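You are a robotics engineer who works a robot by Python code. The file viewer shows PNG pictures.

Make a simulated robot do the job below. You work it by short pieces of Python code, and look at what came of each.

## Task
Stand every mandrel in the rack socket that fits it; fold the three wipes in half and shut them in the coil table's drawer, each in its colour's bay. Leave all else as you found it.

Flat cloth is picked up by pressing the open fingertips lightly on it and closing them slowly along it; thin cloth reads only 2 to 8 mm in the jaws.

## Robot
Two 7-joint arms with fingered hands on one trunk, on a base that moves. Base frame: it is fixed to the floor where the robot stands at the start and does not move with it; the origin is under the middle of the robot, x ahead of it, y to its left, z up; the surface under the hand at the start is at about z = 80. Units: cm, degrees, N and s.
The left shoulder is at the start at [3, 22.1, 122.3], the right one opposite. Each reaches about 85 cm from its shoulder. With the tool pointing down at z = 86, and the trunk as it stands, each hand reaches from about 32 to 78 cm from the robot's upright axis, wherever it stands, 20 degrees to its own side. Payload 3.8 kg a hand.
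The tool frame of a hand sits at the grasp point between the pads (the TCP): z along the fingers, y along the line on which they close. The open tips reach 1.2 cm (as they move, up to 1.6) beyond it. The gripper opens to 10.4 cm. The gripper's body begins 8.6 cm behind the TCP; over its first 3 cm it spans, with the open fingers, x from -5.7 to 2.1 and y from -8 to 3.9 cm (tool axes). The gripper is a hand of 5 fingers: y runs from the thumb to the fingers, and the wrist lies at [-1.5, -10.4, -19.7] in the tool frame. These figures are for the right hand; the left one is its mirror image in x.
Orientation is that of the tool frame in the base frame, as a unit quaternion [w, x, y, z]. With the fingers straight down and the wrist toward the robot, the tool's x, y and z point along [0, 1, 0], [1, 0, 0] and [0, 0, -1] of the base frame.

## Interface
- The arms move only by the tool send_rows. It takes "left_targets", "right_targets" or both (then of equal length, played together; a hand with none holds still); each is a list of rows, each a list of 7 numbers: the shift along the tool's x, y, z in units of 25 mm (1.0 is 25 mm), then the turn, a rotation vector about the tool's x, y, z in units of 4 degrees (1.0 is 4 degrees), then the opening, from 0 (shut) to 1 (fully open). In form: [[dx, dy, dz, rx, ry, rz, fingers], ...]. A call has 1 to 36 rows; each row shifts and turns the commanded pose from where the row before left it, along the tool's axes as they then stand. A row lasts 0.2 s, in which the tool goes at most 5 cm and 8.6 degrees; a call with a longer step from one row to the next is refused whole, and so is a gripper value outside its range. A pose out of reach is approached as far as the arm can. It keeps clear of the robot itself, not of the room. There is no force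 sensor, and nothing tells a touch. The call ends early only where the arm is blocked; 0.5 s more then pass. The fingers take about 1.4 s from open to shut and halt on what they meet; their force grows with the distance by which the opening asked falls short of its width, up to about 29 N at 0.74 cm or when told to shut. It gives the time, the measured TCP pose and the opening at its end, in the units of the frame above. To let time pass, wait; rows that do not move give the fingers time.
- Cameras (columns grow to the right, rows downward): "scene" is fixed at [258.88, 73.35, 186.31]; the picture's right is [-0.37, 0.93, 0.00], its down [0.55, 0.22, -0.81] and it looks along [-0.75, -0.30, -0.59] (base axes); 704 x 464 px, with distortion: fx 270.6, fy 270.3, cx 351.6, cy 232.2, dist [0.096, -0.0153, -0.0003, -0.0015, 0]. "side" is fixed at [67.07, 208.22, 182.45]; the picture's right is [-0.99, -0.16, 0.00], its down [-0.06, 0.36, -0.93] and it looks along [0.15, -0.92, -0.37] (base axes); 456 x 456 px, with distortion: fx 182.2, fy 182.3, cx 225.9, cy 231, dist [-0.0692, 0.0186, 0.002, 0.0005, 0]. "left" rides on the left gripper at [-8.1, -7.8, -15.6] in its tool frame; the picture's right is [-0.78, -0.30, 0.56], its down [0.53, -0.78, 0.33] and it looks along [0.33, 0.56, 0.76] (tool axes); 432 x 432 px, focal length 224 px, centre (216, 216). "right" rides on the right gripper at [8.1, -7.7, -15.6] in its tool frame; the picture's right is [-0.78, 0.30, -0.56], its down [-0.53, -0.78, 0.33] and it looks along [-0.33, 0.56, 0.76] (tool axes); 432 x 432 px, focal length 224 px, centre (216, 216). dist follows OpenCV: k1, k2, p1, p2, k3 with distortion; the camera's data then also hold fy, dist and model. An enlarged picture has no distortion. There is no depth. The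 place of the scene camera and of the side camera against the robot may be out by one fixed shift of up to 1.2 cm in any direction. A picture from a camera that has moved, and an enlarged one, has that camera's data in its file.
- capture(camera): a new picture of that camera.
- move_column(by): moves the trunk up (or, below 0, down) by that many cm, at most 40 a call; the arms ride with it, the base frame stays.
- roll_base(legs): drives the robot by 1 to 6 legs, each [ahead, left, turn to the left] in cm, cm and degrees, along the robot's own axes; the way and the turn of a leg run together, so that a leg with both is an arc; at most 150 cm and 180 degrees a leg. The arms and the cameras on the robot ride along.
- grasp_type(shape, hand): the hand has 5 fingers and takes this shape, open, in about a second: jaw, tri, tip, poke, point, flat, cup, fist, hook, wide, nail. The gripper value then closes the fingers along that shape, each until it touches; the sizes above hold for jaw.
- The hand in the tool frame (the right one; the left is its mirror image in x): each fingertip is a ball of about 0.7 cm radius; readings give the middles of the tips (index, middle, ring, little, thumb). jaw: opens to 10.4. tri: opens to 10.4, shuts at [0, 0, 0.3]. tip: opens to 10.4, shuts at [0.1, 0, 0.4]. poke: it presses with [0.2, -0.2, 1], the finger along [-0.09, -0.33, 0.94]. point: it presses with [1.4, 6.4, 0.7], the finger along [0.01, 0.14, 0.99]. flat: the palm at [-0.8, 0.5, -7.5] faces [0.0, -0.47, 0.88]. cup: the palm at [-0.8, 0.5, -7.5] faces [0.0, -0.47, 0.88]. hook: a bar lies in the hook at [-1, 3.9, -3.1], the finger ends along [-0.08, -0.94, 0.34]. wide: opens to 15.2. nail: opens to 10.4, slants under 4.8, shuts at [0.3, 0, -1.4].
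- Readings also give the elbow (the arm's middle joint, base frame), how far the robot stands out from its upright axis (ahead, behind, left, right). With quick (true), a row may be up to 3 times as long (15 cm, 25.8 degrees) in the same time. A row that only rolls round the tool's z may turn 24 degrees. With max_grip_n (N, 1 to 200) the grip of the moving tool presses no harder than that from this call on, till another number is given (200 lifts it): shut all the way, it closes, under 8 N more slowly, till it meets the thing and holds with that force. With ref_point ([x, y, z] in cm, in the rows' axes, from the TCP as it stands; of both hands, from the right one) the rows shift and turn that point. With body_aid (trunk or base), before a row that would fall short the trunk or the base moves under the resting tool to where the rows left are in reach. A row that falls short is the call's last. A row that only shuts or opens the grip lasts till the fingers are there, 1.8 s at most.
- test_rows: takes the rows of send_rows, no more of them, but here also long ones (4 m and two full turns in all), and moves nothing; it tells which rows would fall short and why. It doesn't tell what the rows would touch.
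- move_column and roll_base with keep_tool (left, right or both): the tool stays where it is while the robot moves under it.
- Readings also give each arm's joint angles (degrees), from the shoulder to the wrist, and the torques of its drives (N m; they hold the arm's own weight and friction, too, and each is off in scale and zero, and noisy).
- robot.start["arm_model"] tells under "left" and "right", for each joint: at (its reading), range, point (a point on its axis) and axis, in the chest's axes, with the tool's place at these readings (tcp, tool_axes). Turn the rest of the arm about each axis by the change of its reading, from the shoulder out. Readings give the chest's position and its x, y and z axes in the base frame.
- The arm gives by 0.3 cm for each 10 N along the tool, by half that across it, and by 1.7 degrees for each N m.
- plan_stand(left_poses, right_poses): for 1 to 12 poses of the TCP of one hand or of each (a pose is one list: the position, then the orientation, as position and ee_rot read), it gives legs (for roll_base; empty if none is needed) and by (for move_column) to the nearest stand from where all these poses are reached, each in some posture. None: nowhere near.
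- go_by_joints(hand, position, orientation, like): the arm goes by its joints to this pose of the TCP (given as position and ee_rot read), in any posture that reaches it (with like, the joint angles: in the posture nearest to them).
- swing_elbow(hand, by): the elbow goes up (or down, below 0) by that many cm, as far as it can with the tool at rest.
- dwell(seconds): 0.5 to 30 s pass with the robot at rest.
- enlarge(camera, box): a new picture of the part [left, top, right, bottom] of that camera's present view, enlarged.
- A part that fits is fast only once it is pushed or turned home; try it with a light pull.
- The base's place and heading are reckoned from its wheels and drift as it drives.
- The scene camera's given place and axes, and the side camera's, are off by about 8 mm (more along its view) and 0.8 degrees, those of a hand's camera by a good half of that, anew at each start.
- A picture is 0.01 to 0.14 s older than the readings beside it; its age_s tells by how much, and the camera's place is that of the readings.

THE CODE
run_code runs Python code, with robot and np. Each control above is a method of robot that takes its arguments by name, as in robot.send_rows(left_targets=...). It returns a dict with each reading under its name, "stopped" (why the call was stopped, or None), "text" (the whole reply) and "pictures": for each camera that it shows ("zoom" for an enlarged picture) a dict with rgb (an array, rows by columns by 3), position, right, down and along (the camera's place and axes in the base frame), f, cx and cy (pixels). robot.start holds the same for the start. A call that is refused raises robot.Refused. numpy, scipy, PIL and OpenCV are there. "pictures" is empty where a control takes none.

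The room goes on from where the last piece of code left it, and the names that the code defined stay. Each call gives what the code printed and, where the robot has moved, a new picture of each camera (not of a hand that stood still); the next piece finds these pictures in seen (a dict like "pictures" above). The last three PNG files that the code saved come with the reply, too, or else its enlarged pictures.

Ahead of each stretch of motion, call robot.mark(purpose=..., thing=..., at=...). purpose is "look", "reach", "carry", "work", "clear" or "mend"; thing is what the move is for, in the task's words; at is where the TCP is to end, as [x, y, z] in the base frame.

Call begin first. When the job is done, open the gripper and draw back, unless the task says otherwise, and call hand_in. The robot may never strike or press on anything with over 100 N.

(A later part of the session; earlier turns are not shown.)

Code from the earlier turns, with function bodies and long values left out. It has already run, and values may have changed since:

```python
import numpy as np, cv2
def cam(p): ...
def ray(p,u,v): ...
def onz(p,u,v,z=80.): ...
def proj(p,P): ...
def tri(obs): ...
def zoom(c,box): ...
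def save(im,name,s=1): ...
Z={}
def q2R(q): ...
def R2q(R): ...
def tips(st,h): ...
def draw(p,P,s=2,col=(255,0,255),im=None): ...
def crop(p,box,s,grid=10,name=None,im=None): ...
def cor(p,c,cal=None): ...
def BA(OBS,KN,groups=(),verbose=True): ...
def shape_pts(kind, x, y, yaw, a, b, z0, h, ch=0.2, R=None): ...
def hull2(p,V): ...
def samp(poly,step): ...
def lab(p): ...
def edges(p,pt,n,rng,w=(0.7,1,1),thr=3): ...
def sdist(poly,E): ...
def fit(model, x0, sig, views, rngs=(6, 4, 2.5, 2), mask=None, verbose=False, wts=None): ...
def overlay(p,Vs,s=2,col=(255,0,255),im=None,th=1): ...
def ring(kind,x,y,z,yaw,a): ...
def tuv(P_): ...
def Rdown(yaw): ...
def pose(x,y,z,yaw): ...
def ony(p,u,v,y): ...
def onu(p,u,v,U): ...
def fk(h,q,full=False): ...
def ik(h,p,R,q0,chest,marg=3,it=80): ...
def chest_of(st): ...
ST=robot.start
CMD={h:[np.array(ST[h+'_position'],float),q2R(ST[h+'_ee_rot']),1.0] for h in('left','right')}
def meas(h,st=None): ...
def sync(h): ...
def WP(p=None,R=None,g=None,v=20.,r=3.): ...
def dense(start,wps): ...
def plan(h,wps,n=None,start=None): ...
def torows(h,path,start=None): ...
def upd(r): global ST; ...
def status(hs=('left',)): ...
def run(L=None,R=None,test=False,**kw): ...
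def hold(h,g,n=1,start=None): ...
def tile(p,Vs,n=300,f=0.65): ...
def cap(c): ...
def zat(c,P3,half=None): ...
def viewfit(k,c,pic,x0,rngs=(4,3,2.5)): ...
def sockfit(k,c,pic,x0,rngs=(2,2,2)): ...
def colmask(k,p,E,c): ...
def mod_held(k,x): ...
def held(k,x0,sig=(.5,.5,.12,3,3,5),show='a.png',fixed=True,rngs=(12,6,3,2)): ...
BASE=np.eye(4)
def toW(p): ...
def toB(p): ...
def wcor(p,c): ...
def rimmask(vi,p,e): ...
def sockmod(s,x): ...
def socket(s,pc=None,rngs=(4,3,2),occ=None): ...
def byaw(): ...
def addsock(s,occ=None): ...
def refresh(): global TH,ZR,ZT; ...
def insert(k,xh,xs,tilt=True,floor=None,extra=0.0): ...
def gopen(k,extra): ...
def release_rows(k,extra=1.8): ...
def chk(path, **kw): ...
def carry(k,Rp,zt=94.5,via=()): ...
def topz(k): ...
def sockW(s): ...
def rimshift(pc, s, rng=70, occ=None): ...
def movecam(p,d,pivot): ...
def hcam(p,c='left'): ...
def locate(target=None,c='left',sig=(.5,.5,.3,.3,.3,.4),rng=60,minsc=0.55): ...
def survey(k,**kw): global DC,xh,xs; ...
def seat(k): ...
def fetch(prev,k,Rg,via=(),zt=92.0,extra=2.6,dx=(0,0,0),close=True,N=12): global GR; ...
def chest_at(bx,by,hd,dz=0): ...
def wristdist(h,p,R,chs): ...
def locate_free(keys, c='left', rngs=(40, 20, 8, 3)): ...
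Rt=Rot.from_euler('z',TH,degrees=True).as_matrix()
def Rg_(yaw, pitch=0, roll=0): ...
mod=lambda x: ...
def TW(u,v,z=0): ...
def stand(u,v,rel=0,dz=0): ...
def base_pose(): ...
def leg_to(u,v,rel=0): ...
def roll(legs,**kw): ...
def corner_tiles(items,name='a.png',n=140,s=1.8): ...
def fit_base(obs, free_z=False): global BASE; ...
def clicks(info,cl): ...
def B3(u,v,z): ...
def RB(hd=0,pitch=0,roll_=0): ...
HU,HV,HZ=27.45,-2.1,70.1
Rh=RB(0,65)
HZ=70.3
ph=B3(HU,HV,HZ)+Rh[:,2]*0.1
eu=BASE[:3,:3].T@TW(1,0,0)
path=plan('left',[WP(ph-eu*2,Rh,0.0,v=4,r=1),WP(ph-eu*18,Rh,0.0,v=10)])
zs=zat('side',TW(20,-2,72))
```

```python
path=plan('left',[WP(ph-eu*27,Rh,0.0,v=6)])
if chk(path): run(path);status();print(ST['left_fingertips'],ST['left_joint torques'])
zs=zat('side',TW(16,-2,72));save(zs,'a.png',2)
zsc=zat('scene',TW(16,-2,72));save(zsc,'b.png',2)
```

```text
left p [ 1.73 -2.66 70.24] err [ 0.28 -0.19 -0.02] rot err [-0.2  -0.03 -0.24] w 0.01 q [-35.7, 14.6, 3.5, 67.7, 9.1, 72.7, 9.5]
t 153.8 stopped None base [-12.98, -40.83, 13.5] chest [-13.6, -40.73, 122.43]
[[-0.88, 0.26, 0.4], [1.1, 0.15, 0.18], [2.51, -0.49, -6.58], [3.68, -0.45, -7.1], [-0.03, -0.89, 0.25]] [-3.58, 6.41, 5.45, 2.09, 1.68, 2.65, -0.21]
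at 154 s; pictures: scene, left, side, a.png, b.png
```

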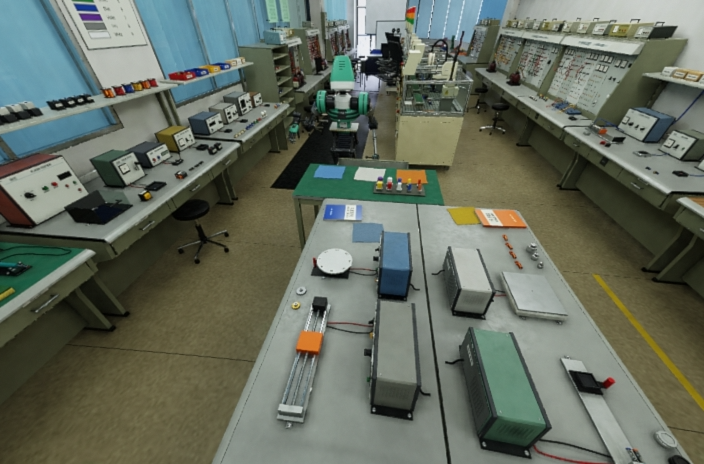

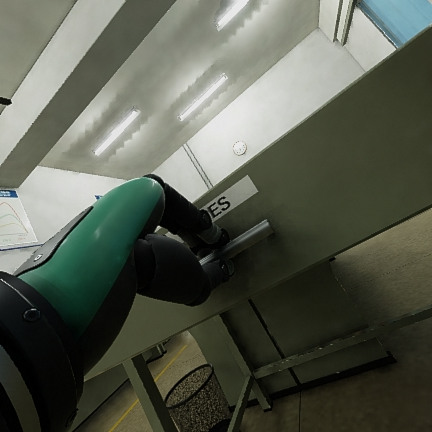

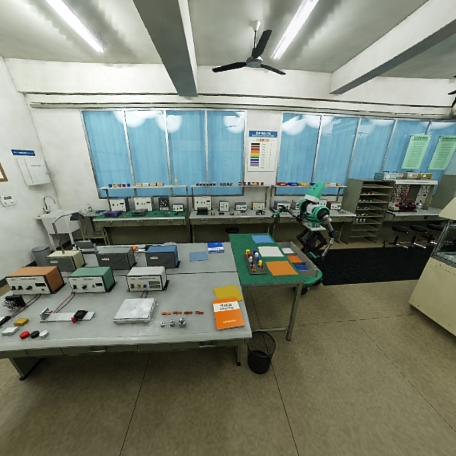

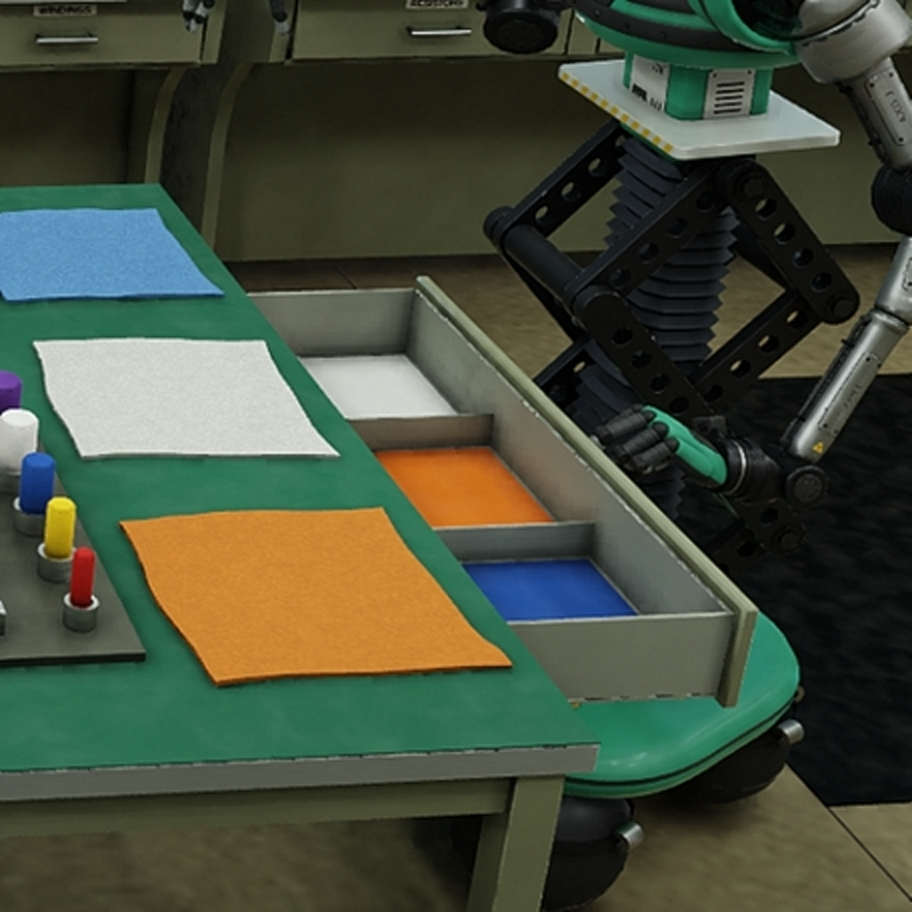

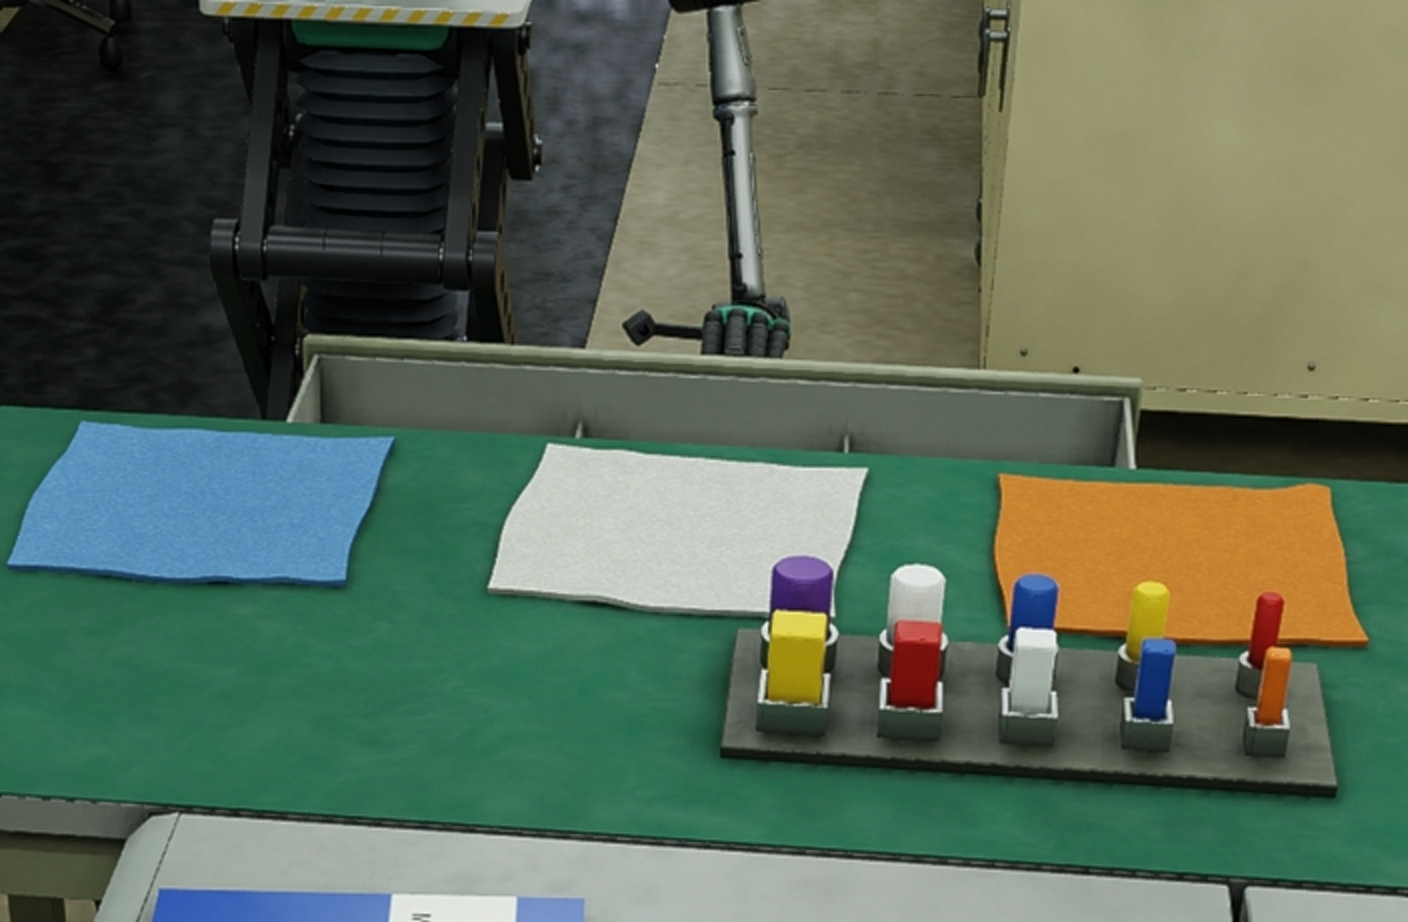

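```python
A=cor(zs,'side');Bc=cor(zsc,'scene')
for n,a,b in [('front top right outer',(426,277),(306,336)),('front top left outer',(755,611),(1141,381)),('inner top right',(415,290),(322,356)),('inner top left',(729,613),(1123,399)),('div1 top',(492,415),(580,423)),('div2 top',(591,523),(847,436))]:
    X,res=tri([(A,a[0]/2,a[1]/2),(Bc,b[0]/2,b[1]/2)]);print(n,tuv(X),np.round(res,2))
def onv(p,u,v,V):
    o,d=ray(p,u,v);o=tuv(o);d=tuv(d);return o+d*(V-o[1])/d[1]
print('floor corner right',onv(A,408/2,355/2,-36.4),'div1 foot',onv(A,490/2,447/2,-13.4),'div2 foot',onv(A,589/2,558/2,9.6))
print('knee',tri([(A,500/2,222/2),(Bc,222/2,240/2)]),tuv(tri([(A,595/2,305/2),(Bc,485/2,255/2)])[0]))
print('hand',tuv(toW(meas('left')[0])))
```

```text
front top right outer [  3.67 -37.63  76.08] [0.01 0.01]
front top left outer [ 3.8  33.63 75.97] [0.03 0.03]
inner top right [  5.64 -35.93  75.19] [0.01 0.01]
inner top left [ 5.2  32.23 74.89] [0.03 0.03]
div1 top [  5.62 -13.51  70.35] [0. 0.]
div2 top [ 5.83  9.46 70.51] [0.06 0.06]
floor corner right [  5.05 -36.4   66.23] div1 foot [  5.28 -13.4   66.36] div2 foot [ 5.42  9.6  66.41]
knee (array([  1.66, -48.35,  78.92]), [np.float64(0.17267917439616332), np.float64(0.17267917439611907)]) [-10.06 -23.73  78.63]
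hand [ 0.77 -2.35 70.24]
at 154 s; pictures: none, as the robot has not moved
```

```python
robot.mark(purpose='work',thing="coil table's drawer",at=[float(a) for a in ph-eu*31.3])
path=plan('left',[WP(ph-eu*31.3,Rh,0.0,v=3)])
if chk(path): run(path);status();print(ST['left_fingertips'],ST['left_joint torques'])
zs=zat('side',TW(16,-2,72));save(zs,'a.png',2)
A=cor(zs,'side')
im=overlay(A,[np.array([TW(-0.7,v,z) for v in(-37.7,33.6) for z in(65.3,76)])],2);save(im,'a.png')
```

```text
left p [-2.54 -3.5  70.1 ] err [ 0.2  -0.06 -0.16] rot err [-0.35  0.14 -0.03] w 0.01 q [-39.5, 14.1, 3.9, 66.3, 9.2, 77.8, 9.7]
t 155.8 stopped None base [-12.98, -40.83, 13.5] chest [-13.6, -40.7, 122.43]
[[-0.88, 0.26, 0.4], [0.71, 0.12, 0.15], [2.51, -0.49, -6.58], [3.68, -0.45, -7.1], [-0.03, -0.89, 0.25]] [-5.51, 5.37, 4.7, 2.09, 1.55, 3.11, -0.18]
at 156 s; pictures: scene, left, side, a.png
```

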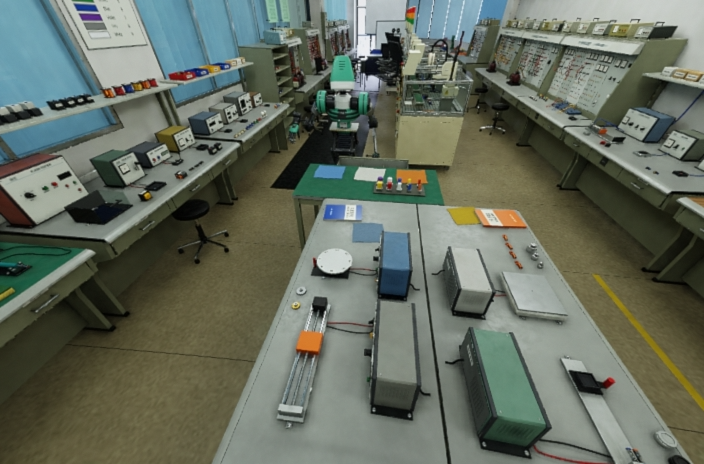

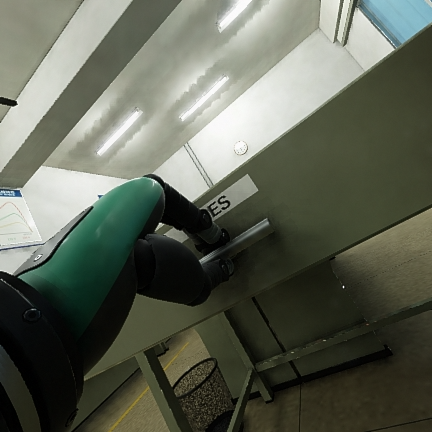

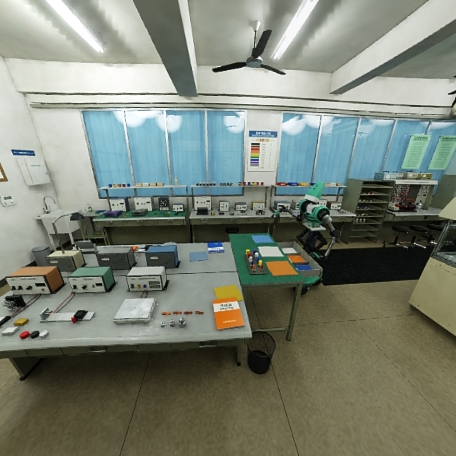

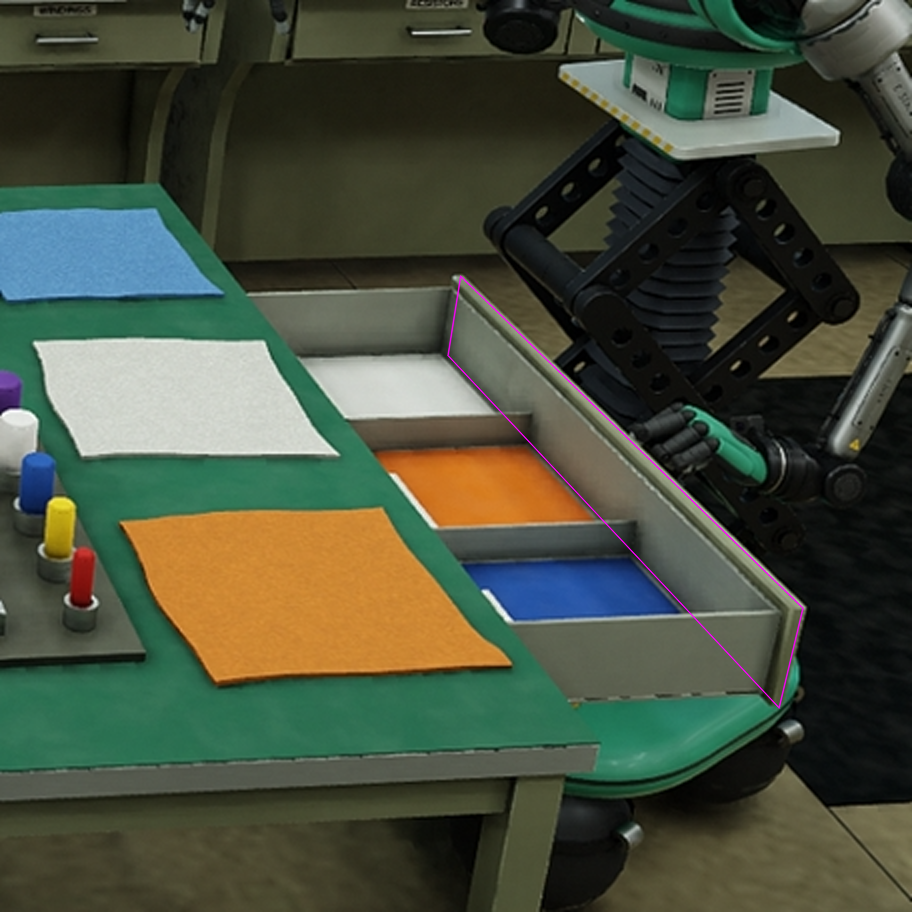

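```python
def ortho(pc,z,u0,u1,v0,v1,s=10):
    # top view: up = +u, left = +v
    U=u1-(np.arange(int((u1-u0)*s))+.5)/s;V=v1-(np.arange(int((v1-v0)*s))+.5)/s
    VV,UU=np.meshgrid(V,U);Pw=np.stack([UU.ravel(),VV.ravel(),np.full(UU.size,z)],1)@Rt.T
    uv=proj(pc,Pw).astype(np.float32)-0.5
    uv[(Pw-pc['position'])@pc['along']<1]=-10
    return cv2.remap(np.ascontiguousarray(pc['rgb']),uv[:,0].reshape(UU.shape),uv[:,1].reshape(UU.shape),cv2.INTER_CUBIC)
def grid(im,u0,u1,v0,v1,s=10,st=5):
    im=im.copy()
    for u in range(int(np.ceil(u0/st))*st,int(u1)+1,st):
        y=int((u1-u)*s);cv2.line(im,(0,y),(12,y),(255,255,0),1);cv2.putText(im,str(u),(14,y+4),0,0.4,(255,255,0),1)
    for v in range(int(np.ceil(v0/st))*st,int(v1)+1,st):
        x=int((v1-v)*s);cv2.line(im,(x,0),(x,12),(255,255,0),1);cv2.putText(im,str(v),(x-10,24),0,0.4,(255,255,0),1)
    return im
zw=cor(zoom('side',[236,226,312,302]),'side')
box=(28,64,-56,52)
o1=ortho(zw,80.35,*box,s=12);o2=ortho(Bc,80.35,*box,s=12);o3=ortho(cor(Z['L3'],'left'),80.35,*box,s=12)
save(np.vstack([grid(o,*box,s=12) for o in(o1,o2,o3)]),'a.png')
def wmask(im,col):
    hsv=cv2.cvtColor(im.astype(np.float32)/255,cv2.COLOR_RGB2HSV)
    if col=='white': return (hsv[...,1]<0.2)&(hsv[...,2]>0.55)
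    if col=='blue': return (np.abs(hsv[...,0]-208)<15)&(hsv[...,2]>0.5)
    return (np.abs(hsv[...,0]-28)<12)&(hsv[...,2]>0.6)&(hsv[...,1]>0.5)
for col,vc in(('blue',-38.1),('white',-2.1),('orange',33.9)):
    for nm,o in(('side',o1),('scene',o2),('L3',o3)):
        m=wmask(o,col);out=[]
        for v in(vc-11,vc-7.5,vc,vc+7.5,vc+11):
            c=m[:,int((box[3]-v)*12)];c[:36]=0;i=np.where(c)[0]
            out.append((round(box[1]-(i.max()+1)/12,1),round(box[1]-i.min()/12,1)) if len(i) else None)
        r_=m[int((box[1]-45.6)*12)];j=np.where(r_)[0];j=j[np.abs(box[3]-j/12-vc)<15]
        print(col,nm,[tuple(map(float,a)) if a else a for a in out],'v span',(round(box[3]-(j.max()+1)/12,1),round(box[3]-j.min()/12,1)) if len(j) else None)
```

```text
blue side [(33.7, 58.6), (34.0, 58.6), (33.8, 59.2), (33.9, 58.4), (33.4, 58.2)] v span (np.float64(-51.0), np.float64(-25.8))
blue scene [(33.4, 58.7), (33.9, 58.6), (33.8, 59.3), (33.9, 58.2), (33.3, 58.3)] v span (np.float64(-51.0), np.float64(-25.6))
blue L3 [(33.6, 58.5), (34.0, 58.4), (33.8, 59.1), (33.9, 56.0), (33.2, 47.7)] v span (np.float64(-51.0), np.float64(-25.7))
white side [(32.7, 57.9), (33.3, 58.2), (28.0, 59.3), (34.3, 59.1), (34.2, 59.2)] v span (np.float64(-15.2), np.float64(10.4))
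white scene [(32.5, 57.9), (33.2, 58.2), (33.7, 59.2), (34.2, 51.1), (34.1, 50.8)] v span (np.float64(-15.1), np.float64(10.5))
white L3 [(32.7, 40.7), (33.3, 49.2), (37.8, 57.8), (46.1, 58.9), (50.0, 59.0)] v span (np.float64(-10.3), np.float64(4.9))
orange side [(28.0, 58.7), (34.2, 58.7), (33.9, 59.2), (33.8, 58.2), (32.9, 58.1)] v span (np.float64(21.0), np.float64(46.2))
orange scene [(33.9, 50.8), (34.2, 58.7), (34.0, 59.2), (33.9, 58.2), (32.4, 58.2)] v span (np.float64(21.1), np.float64(46.2))
orange L3 [None, None, None, None, None] v span None
at 156 s; pictures: a.png
```

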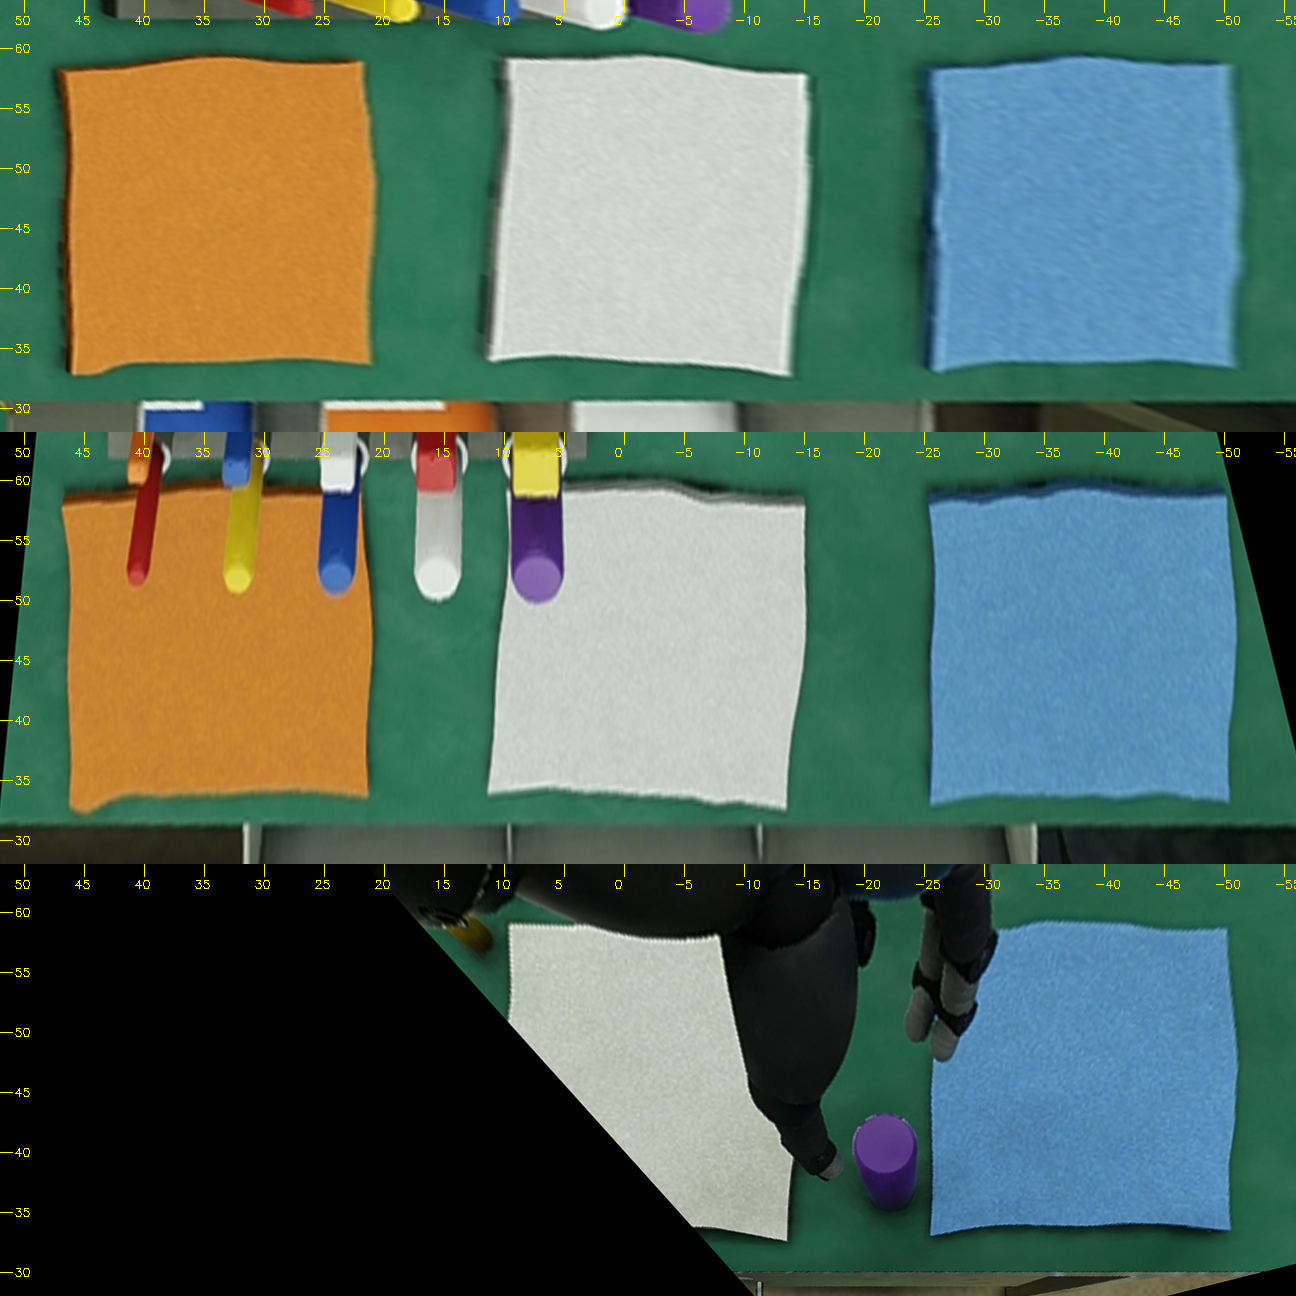

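```python
WIPE={'blue':((46.1,-30.85),(46.25,-45.85)),'white':((46.7,5.15),(45.7,-9.85)),'orange':((46.0,41.1),(46.45,26.1))}
BAY={'blue':20.85,'orange':-2.05,'white':-25.0}
SEP=15.0;SK=17.
def dual(u,v,z,phi,sk=SK,pl=0,pr=0,lean=0,sep=SEP):
    d=np.array([-np.sin(np.radians(phi)),np.cos(np.radians(phi))])*sep/2
    return (B3(u+d[0],v+d[1],z),RB(phi-sk,pl,-lean)),(B3(u-d[0],v-d[1],z),RB(phi+sk,pr,lean))
def dplan(keys,g=None,v=12.,rot=28.,start=None):
    # keys: list of parameter vectors (u,v,z,phi,sk,pl,pr,lean,sep,grip); smooth path through them
    K=np.array(keys,float);W=np.array([1,1,1,.45,.45,.45,.45,.45,.5,10])
    out=[K[0]];rr=2.5
    L=[np.abs(np.r_[np.linalg.norm((K[i+1]-K[i])[:3]),((K[i+1]-K[i])*W)[3:]]).max() for i in range(len(K)-1)]
    cur=K[0]
    for i in range(len(L)):
        r_=0 if i==len(L)-1 else min(rr,L[i]/2,L[i+1]/2)
        end=K[i+1]-(K[i+1]-K[i])*r_/L[i]
        for t in np.linspace(0,1,40)[1:]: out.append(cur+(end-cur)*t)
        cur=end
        if r_>0:
            nx=K[i+1]+(K[i+2]-K[i+1])*r_/L[i+1]
            for t in np.linspace(0,1,20)[1:]: out.append((1-t)**2*end+2*t*(1-t)*K[i+1]+t*t*nx)
            cur=nx
    out=np.array(out);d=np.diff(out,axis=0)
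    ds=np.maximum(np.maximum(np.linalg.norm(d[:,:3],axis=1),(np.abs(d[:,3])+np.abs(d[:,4:8]).max(1))*v/rot),np.abs(d[:,9])*10)+1e-9
    s=np.r_[0,np.cumsum(ds)];vel=np.minimum(v,np.sqrt(2*25*np.minimum(s,s[-1]-s)+2.))
    T=np.r_[0,np.cumsum(ds/((vel[1:]+vel[:-1])/2))];n=int(np.ceil(T[-1]/0.2))
    X=np.stack([np.interp(np.linspace(0,T[-1],n+1)[1:],T,out[:,j]) for j in range(10)],1)
    Lp=[];Rp=[]
    for x in X:
        a,b=dual(*x[:9]);Lp.append((a[0],a[1],float(x[9])));Rp.append((b[0],b[1],float(x[9])))
    return Lp,Rp
def chk2(Lp,Rp,n=36):
    m=max(len(Lp),len(Rp));Lp=Lp+[Lp[-1]]*(m-len(Lp));Rp=Rp+[Rp[-1]]*(m-len(Rp))
    idx=np.unique(np.linspace(0,m-1,min(m,n)).round().astype(int))
    r=robot.test_rows(left_targets=torows('left',[Lp[i] for i in idx]),right_targets=torows('right',[Rp[i] for i in idx]))
    ok='would fall short' not in r['text']
    if not ok: print(idx,r['text'])
    return ok
def wkey(col,z,g):
    a,b=np.array(WIPE[col]);c=(a+b)/2;phi=np.degrees(np.arctan2(-(a-b)[0],(a-b)[1]))
    return [c[0],c[1],z,phi,SK,0,0,0,SEP,g]
k0=wkey('blue',83.5,0.48);(pl,Rl),(pr,Rr)=dual(*k0[:9])
p0,R0,_=CMD['left']
pre=[(p0,R0,0.3)]*2
Lp=plan('left',[WP(p0-R0[:,2]*4.5,None,0.3,v=8,r=2),WP(B3(-3,-3,85),RB(0,55),0.35,v=18,r=5),WP(B3(22,-14,91),RB(-10,22),0.48,v=21,r=8),WP(pl+[0,0,5],Rl,0.48,v=20,r=3),WP(pl,Rl,0.48,v=9)],start=pre[-1])
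Rp=plan('right',[WP(B3(32,-58,94),RB(8),0.6,v=14,r=8),WP(pr+[0,0,5],Rr,0.48,v=14,r=3),WP(pr,Rr,0.48,v=9)])
print(len(Lp),len(Rp),chk2(Lp,Rp))
dv=tuv(toW(base_pose()[0]))[1]-16.0
keys=[k0,wkey('blue',81,0),wkey('blue',95,0),[22,24+dv-9,93,90,0,-23,3,7,SEP,0],[17,8+dv,82,90,0,-23,3,7,SEP,0],[17,24+dv,69,90,0,-23,3,7,SEP,0]]
L2_,R2_=dplan(keys);print(len(L2_))
print(chk2(Lp+L2_,Rp+[Rp[-1]]*(len(Lp)-len(Rp))+R2_))
```

```text
23 19 True
43
True
at 156 s; pictures: scene, side
```

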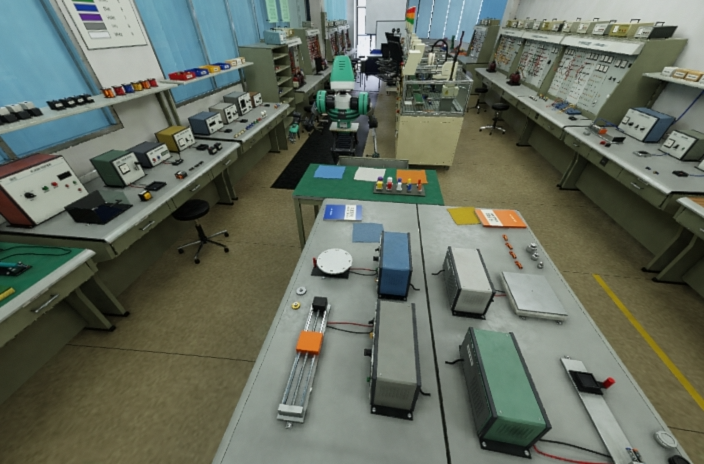

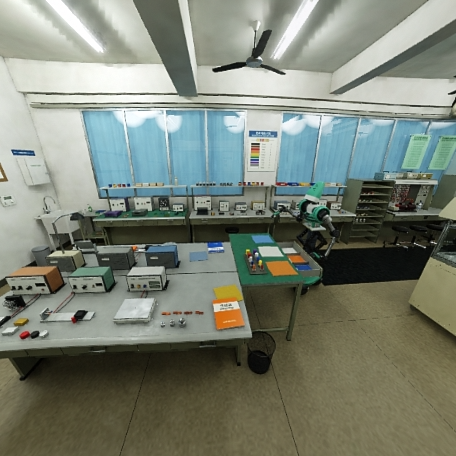

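```python
robot.mark(purpose='clear',thing="coil table's drawer handle",at=[float(a) for a in p0-R0[:,2]*4.5])
run(pre)
robot.mark(purpose='reach',thing='blue wipe',at=[float(a) for a in (pl+pr)/2-[0,0,2.5]])
upd(robot.grasp_type(shape='tri',hand='right'));CMD['right'][2]=1.0
Rp=plan('right',[WP(B3(32,-58,94),RB(8),0.6,v=14,r=8),WP(pr+[0,0,5],Rr,0.48,v=14,r=3),WP(pr,Rr,0.48,v=9)],n=len(Lp))
run(Lp,Rp);status(('left','right'));print(ST['left_fingertips'],ST['right_fingertips'],ST['left_joint torques'],ST['right_joint torques'])
box=(28,64,-58,-20)
save(np.hstack([grid(ortho(hcam(cap(c),c),80.35,*box,s=14),*box,s=14) for c in('left','right')]),'a.png')
save(zat('side',TW(46,-38,86)),'b.png',2);save(zat('scene',TW(46,-38,86)),'c.png',2)
```

```text
left p [ 52.28 -19.93  83.62] err [-0.06  0.21  0.12] rot err [-0.08  0.08 -0.08] w 4.92 q [57.6, 2.1, -40.0, 42.8, 26.8, -52.0, 9.3]
right p [ 55.86 -34.96  83.62] err [-0.03 -0.25  0.12] rot err [-0.11 -0.2  -0.27] w 5.04 q [53.3, 6.5, -31.4, 48.3, 26.3, -54.4, 1.3]
t 163.9 stopped None base [-12.98, -40.83, 13.5] chest [-13.64, -40.71, 122.43]
[[-0.91, 3.22, 0.36], [0.84, 3.16, 0.38], [2.48, -0.68, -5.68], [3.6, -0.77, -6.16], [0.01, -3.23, 0.33]] [[0.92, 3.19, 0.43], [-0.93, 3.19, 0.4], [-2.43, -0.67, -5.51], [-3.6, -0.73, -6.15], [-0.02, -3.27, 0.22]] [17.61, -1.29, 2.99, 5.15, -0.09, 1.02, 0.01] [18.76, -0.45, 4.96, 7.5, -0.05, 0.71, -0.15]
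at 164 s; pictures: scene, right, left, side, a.png, b.png, c.png
```

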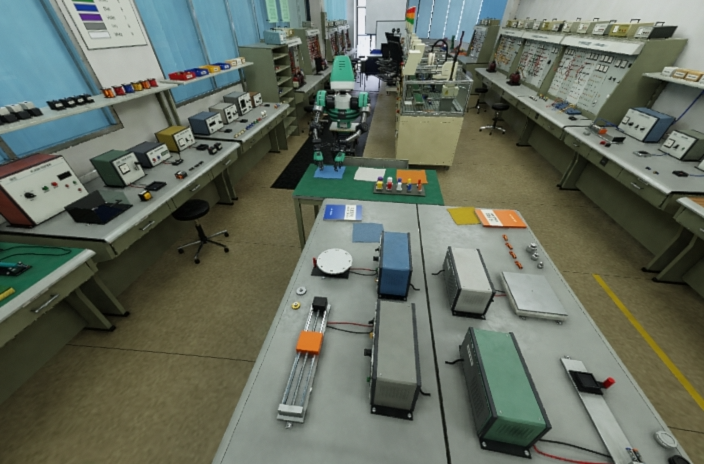

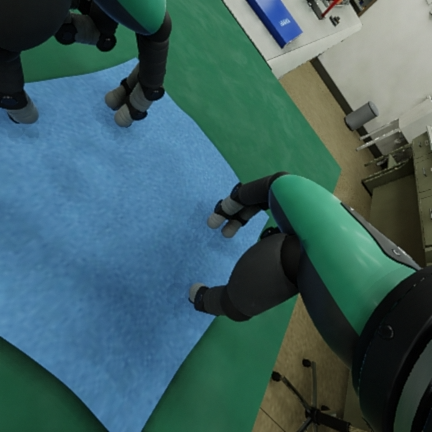

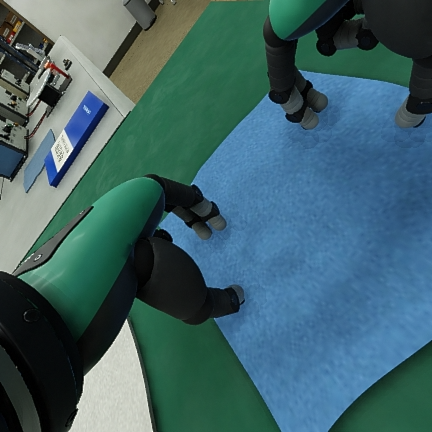

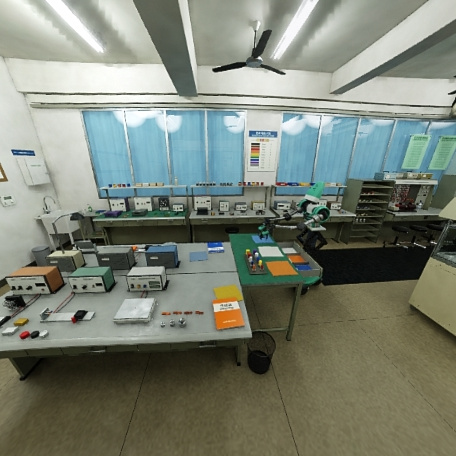

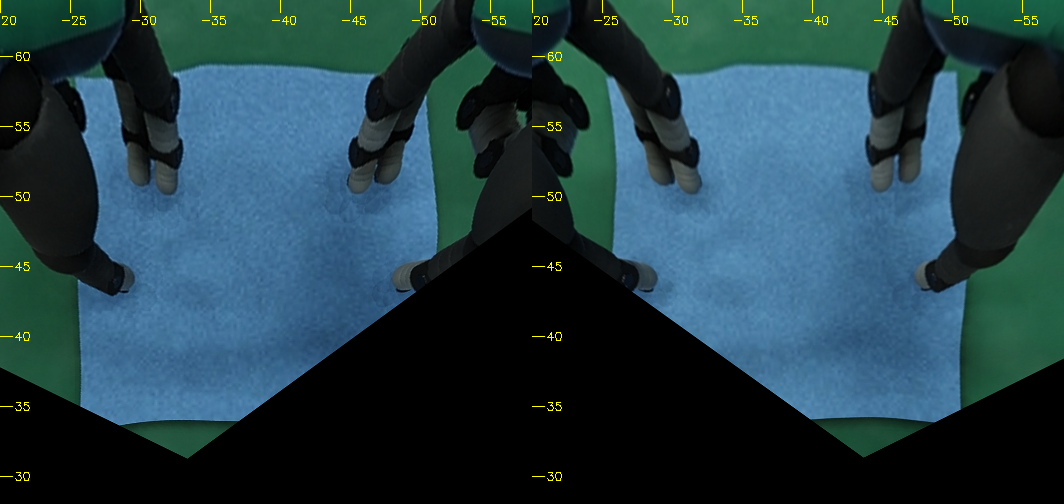

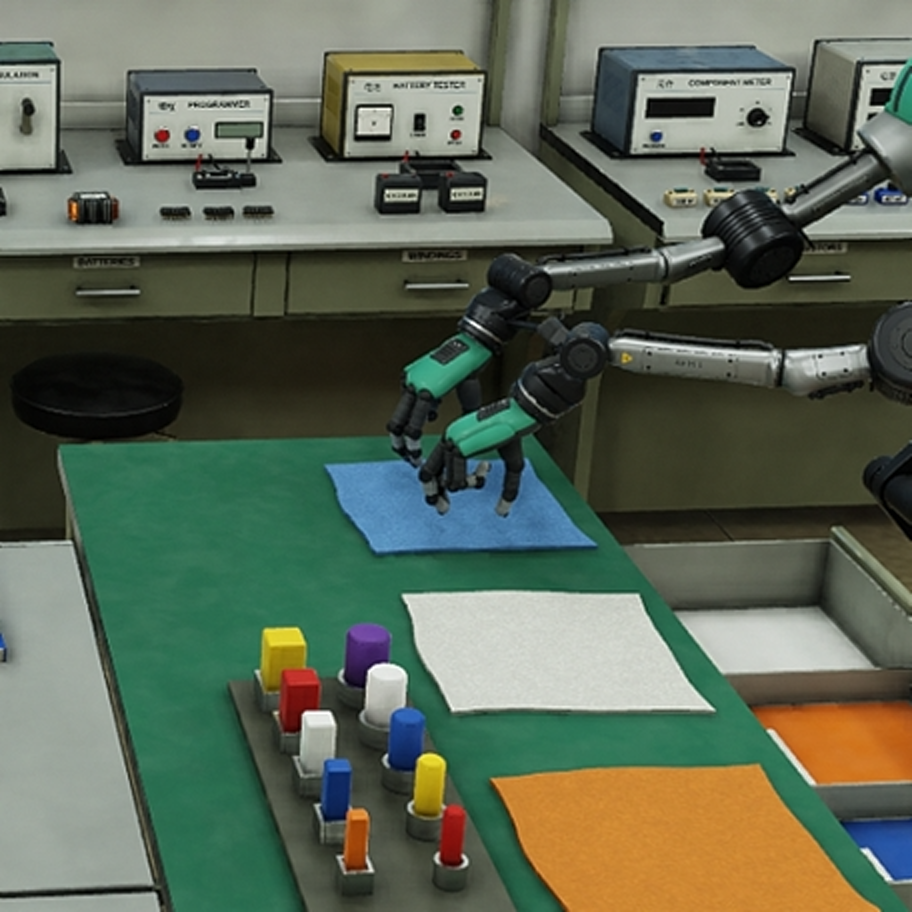

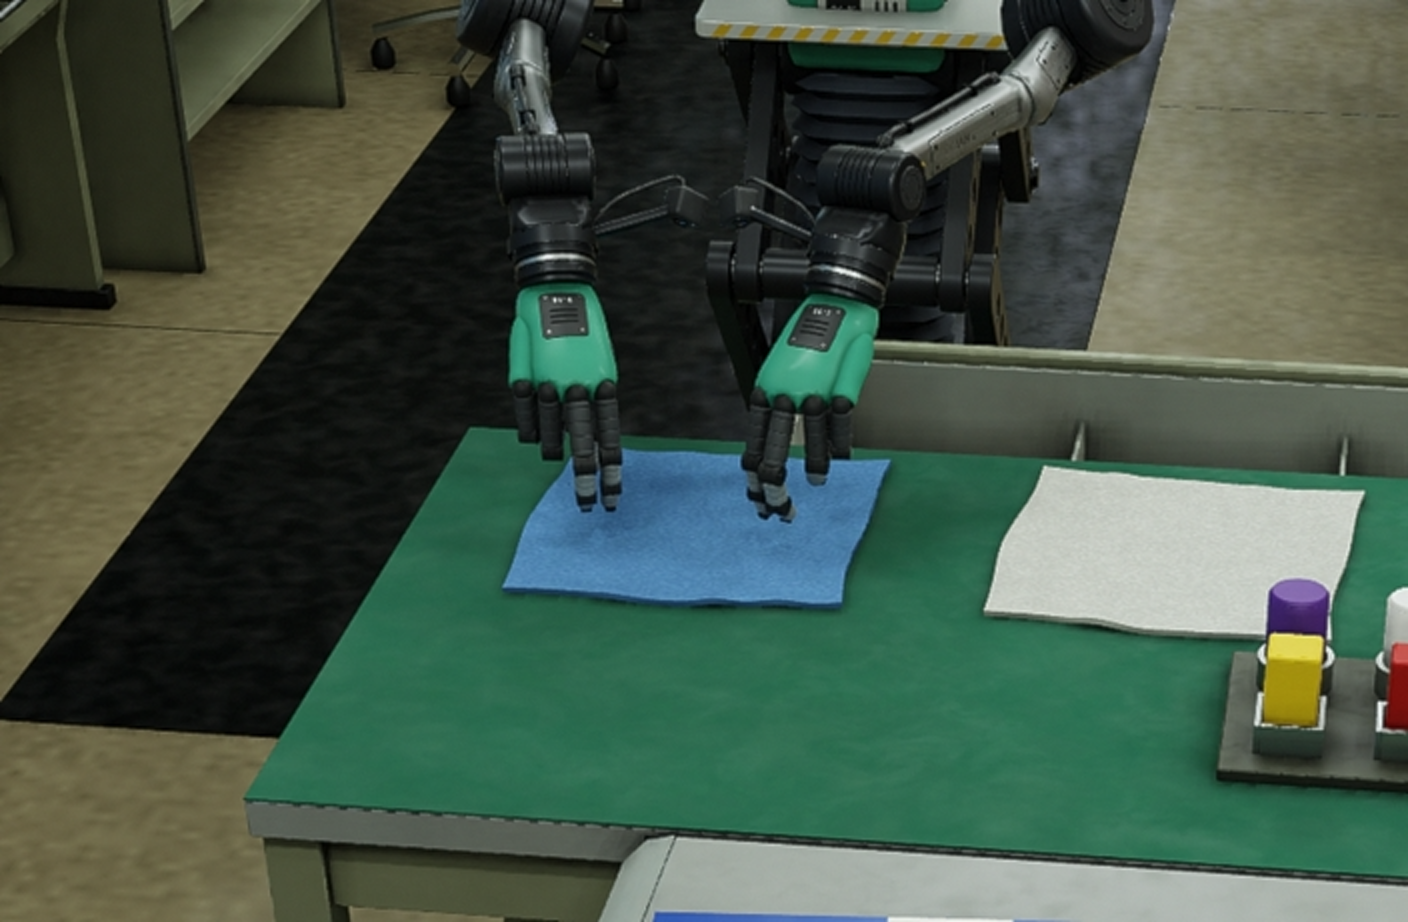

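```python
def tq(): return np.array(ST['left_joint torques']),np.array(ST['right_joint torques'])
t0=tq()
ka=np.array(wkey('blue',83.5,0.48));kb=np.array(wkey('blue',81.0,0.48));kb[0]+=0.15;kb[8]=15.2
Lp,Rp=dplan([ka,kb],v=3.0)
run(Lp,Rp);status(('left','right'));t1=tq();print(t1[0]-t0[0],t1[1]-t0[1]);print(ST['left_fingertips'],ST['right_fingertips'])
def both_zoom(name='a.png',half=60):
    save(np.hstack([zat('left',meas('left')[0],half)['rgb'],zat('right',meas('right')[0],half)['rgb']]),name,1.7)
both_zoom()
```

```text
left p [ 52.52 -19.88  81.43] err [0.06 0.13 0.43] rot err [-0.   -0.16 -0.24] w 4.9 q [58.9, -0.6, -39.7, 34.5, 27.4, -46.4, 6.7]
right p [ 55.94 -34.8   81.44] err [-0.12 -0.02  0.44] rot err [-0.13 -0.46 -0.17] w 5.08 q [53.9, 4.9, -31.4, 42.4, 26.5, -49.8, -0.5]
t 165.3 stopped None base [-12.99, -40.83, 13.5] chest [-13.84, -40.77, 122.58]
[-3.13  0.22 -1.74 -1.8   0.13 -0.49  0.01] [-3.5   0.02 -2.02 -1.69  0.05 -0.39 -0.02]
[[-0.82, 3.11, 0.46], [0.87, 3.16, 0.31], [2.48, -0.68, -5.68], [3.6, -0.77, -6.16], [0.02, -3.34, 0.36]] [[0.98, 3.18, 0.39], [-0.88, 3.2, 0.29], [-2.43, -0.67, -5.51], [-3.6, -0.73, -6.15], [-0.01, -3.41, 0.25]]
at 165 s; pictures: scene, right, left, side, a.png
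```

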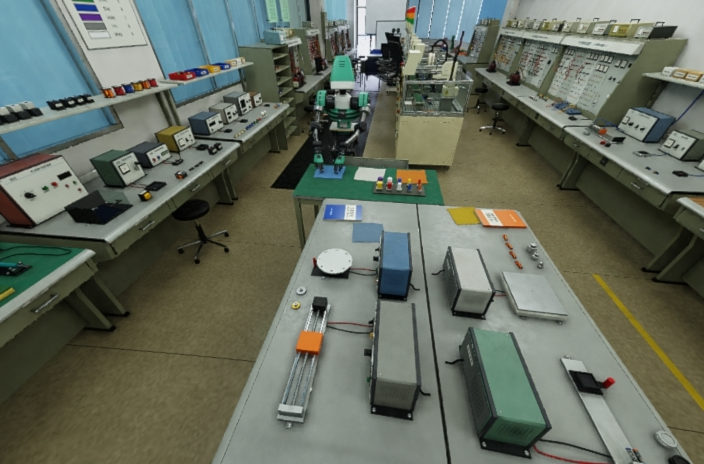

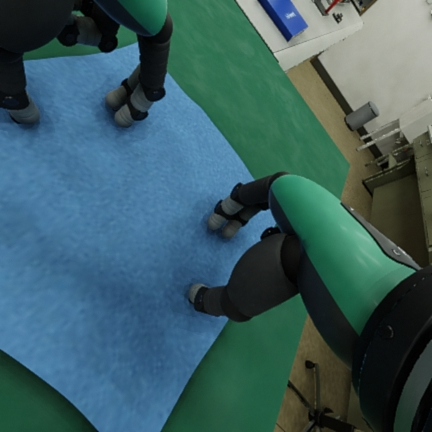

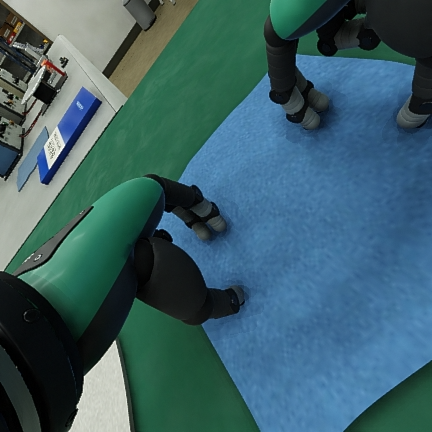

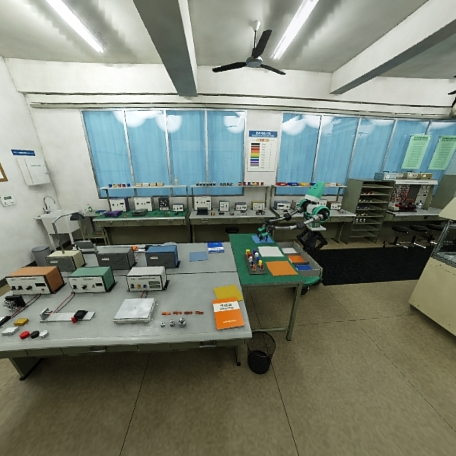

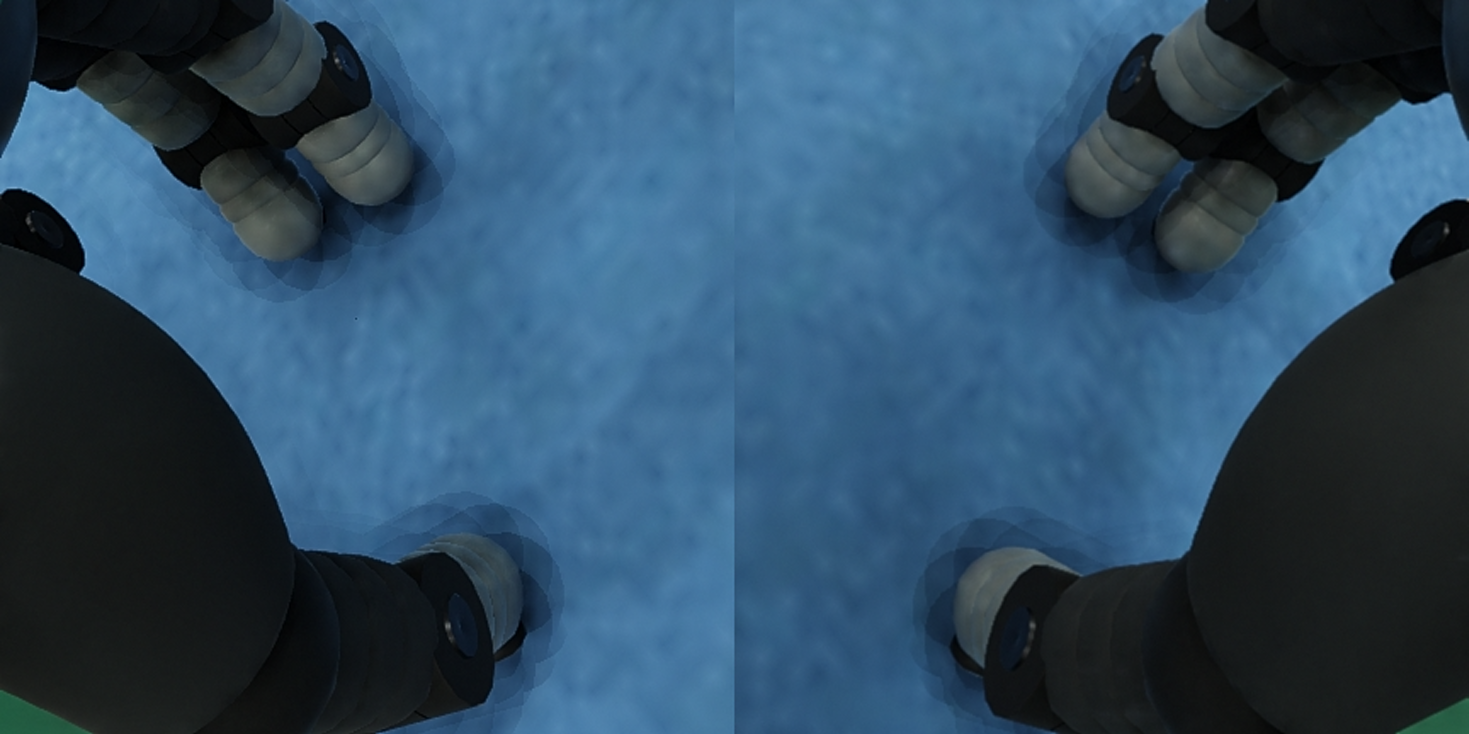

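```python
def pinch(n=12):
    g0=CMD['left'][2];gs=list(np.linspace(g0,0,n+1)[1:])+[0.0]
    run([(CMD['left'][0],CMD['left'][1],float(g)) for g in gs],[(CMD['right'][0],CMD['right'][1],float(g)) for g in gs],max_grip_n=20)
    status(('left','right'));print(ST['left_fingertips'],ST['right_fingertips'])
robot.mark(purpose='work',thing='blue wipe',at=[float(a) for a in (CMD['left'][0]+CMD['right'][0])/2])
pinch();t2=tq();print(t2[0]-t0[0],t2[1]-t0[1])
both_zoom(half=110)
def fixed_zoom(c3,name='b.png',hw=110):
    T=[]
    for c in('side','scene'):
        z=cor(zat(c,c3),c);u,v=proj(z,c3)[0];w=hw if c=='side' else int(hw*1.35)
        T.append(cv2.resize(cv2.getRectSubPix(z['rgb'],(2*w,2*w),(float(u),float(v))),(720,720),interpolation=cv2.INTER_CUBIC))
    save(np.hstack(T),name)
fixed_zoom(TW(46,-38,84))
```

```text
left p [ 52.65 -19.93  81.36] err [0.19 0.08 0.36] rot err [-0.09 -0.24 -0.08] w 0.4 q [58.7, -0.5, -39.7, 34.8, 27.3, -46.5, 6.9]
right p [ 56.28 -34.64  81.42] err [0.22 0.14 0.42] rot err [ 0.07 -0.57 -0.17] w 0.84 q [53.9, 4.9, -31.3, 42.5, 26.6, -49.6, -0.6]
t 169.6 stopped None base [-12.98, -40.83, 13.5] chest [-13.8, -40.68, 122.49]
[[-0.83, 0.81, 0.29], [0.87, 0.3, 0.11], [2.46, -0.38, -6.53], [3.68, -0.58, -6.97], [-0.3, 0.47, -0.4]] [[0.94, 1.24, 0.46], [-0.94, 1.15, 0.25], [-2.38, -0.42, -6.54], [-3.69, -0.51, -7.02], [0.18, -0.4, 0.06]]
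[-3.75 -0.02 -1.72 -2.06  0.33 -1.07 -0.08] [-3.71  0.87 -1.55 -3.42 -0.13 -1.04 -0.12]
at 170 s; pictures: scene, right, left, side, a.png, b.png
```

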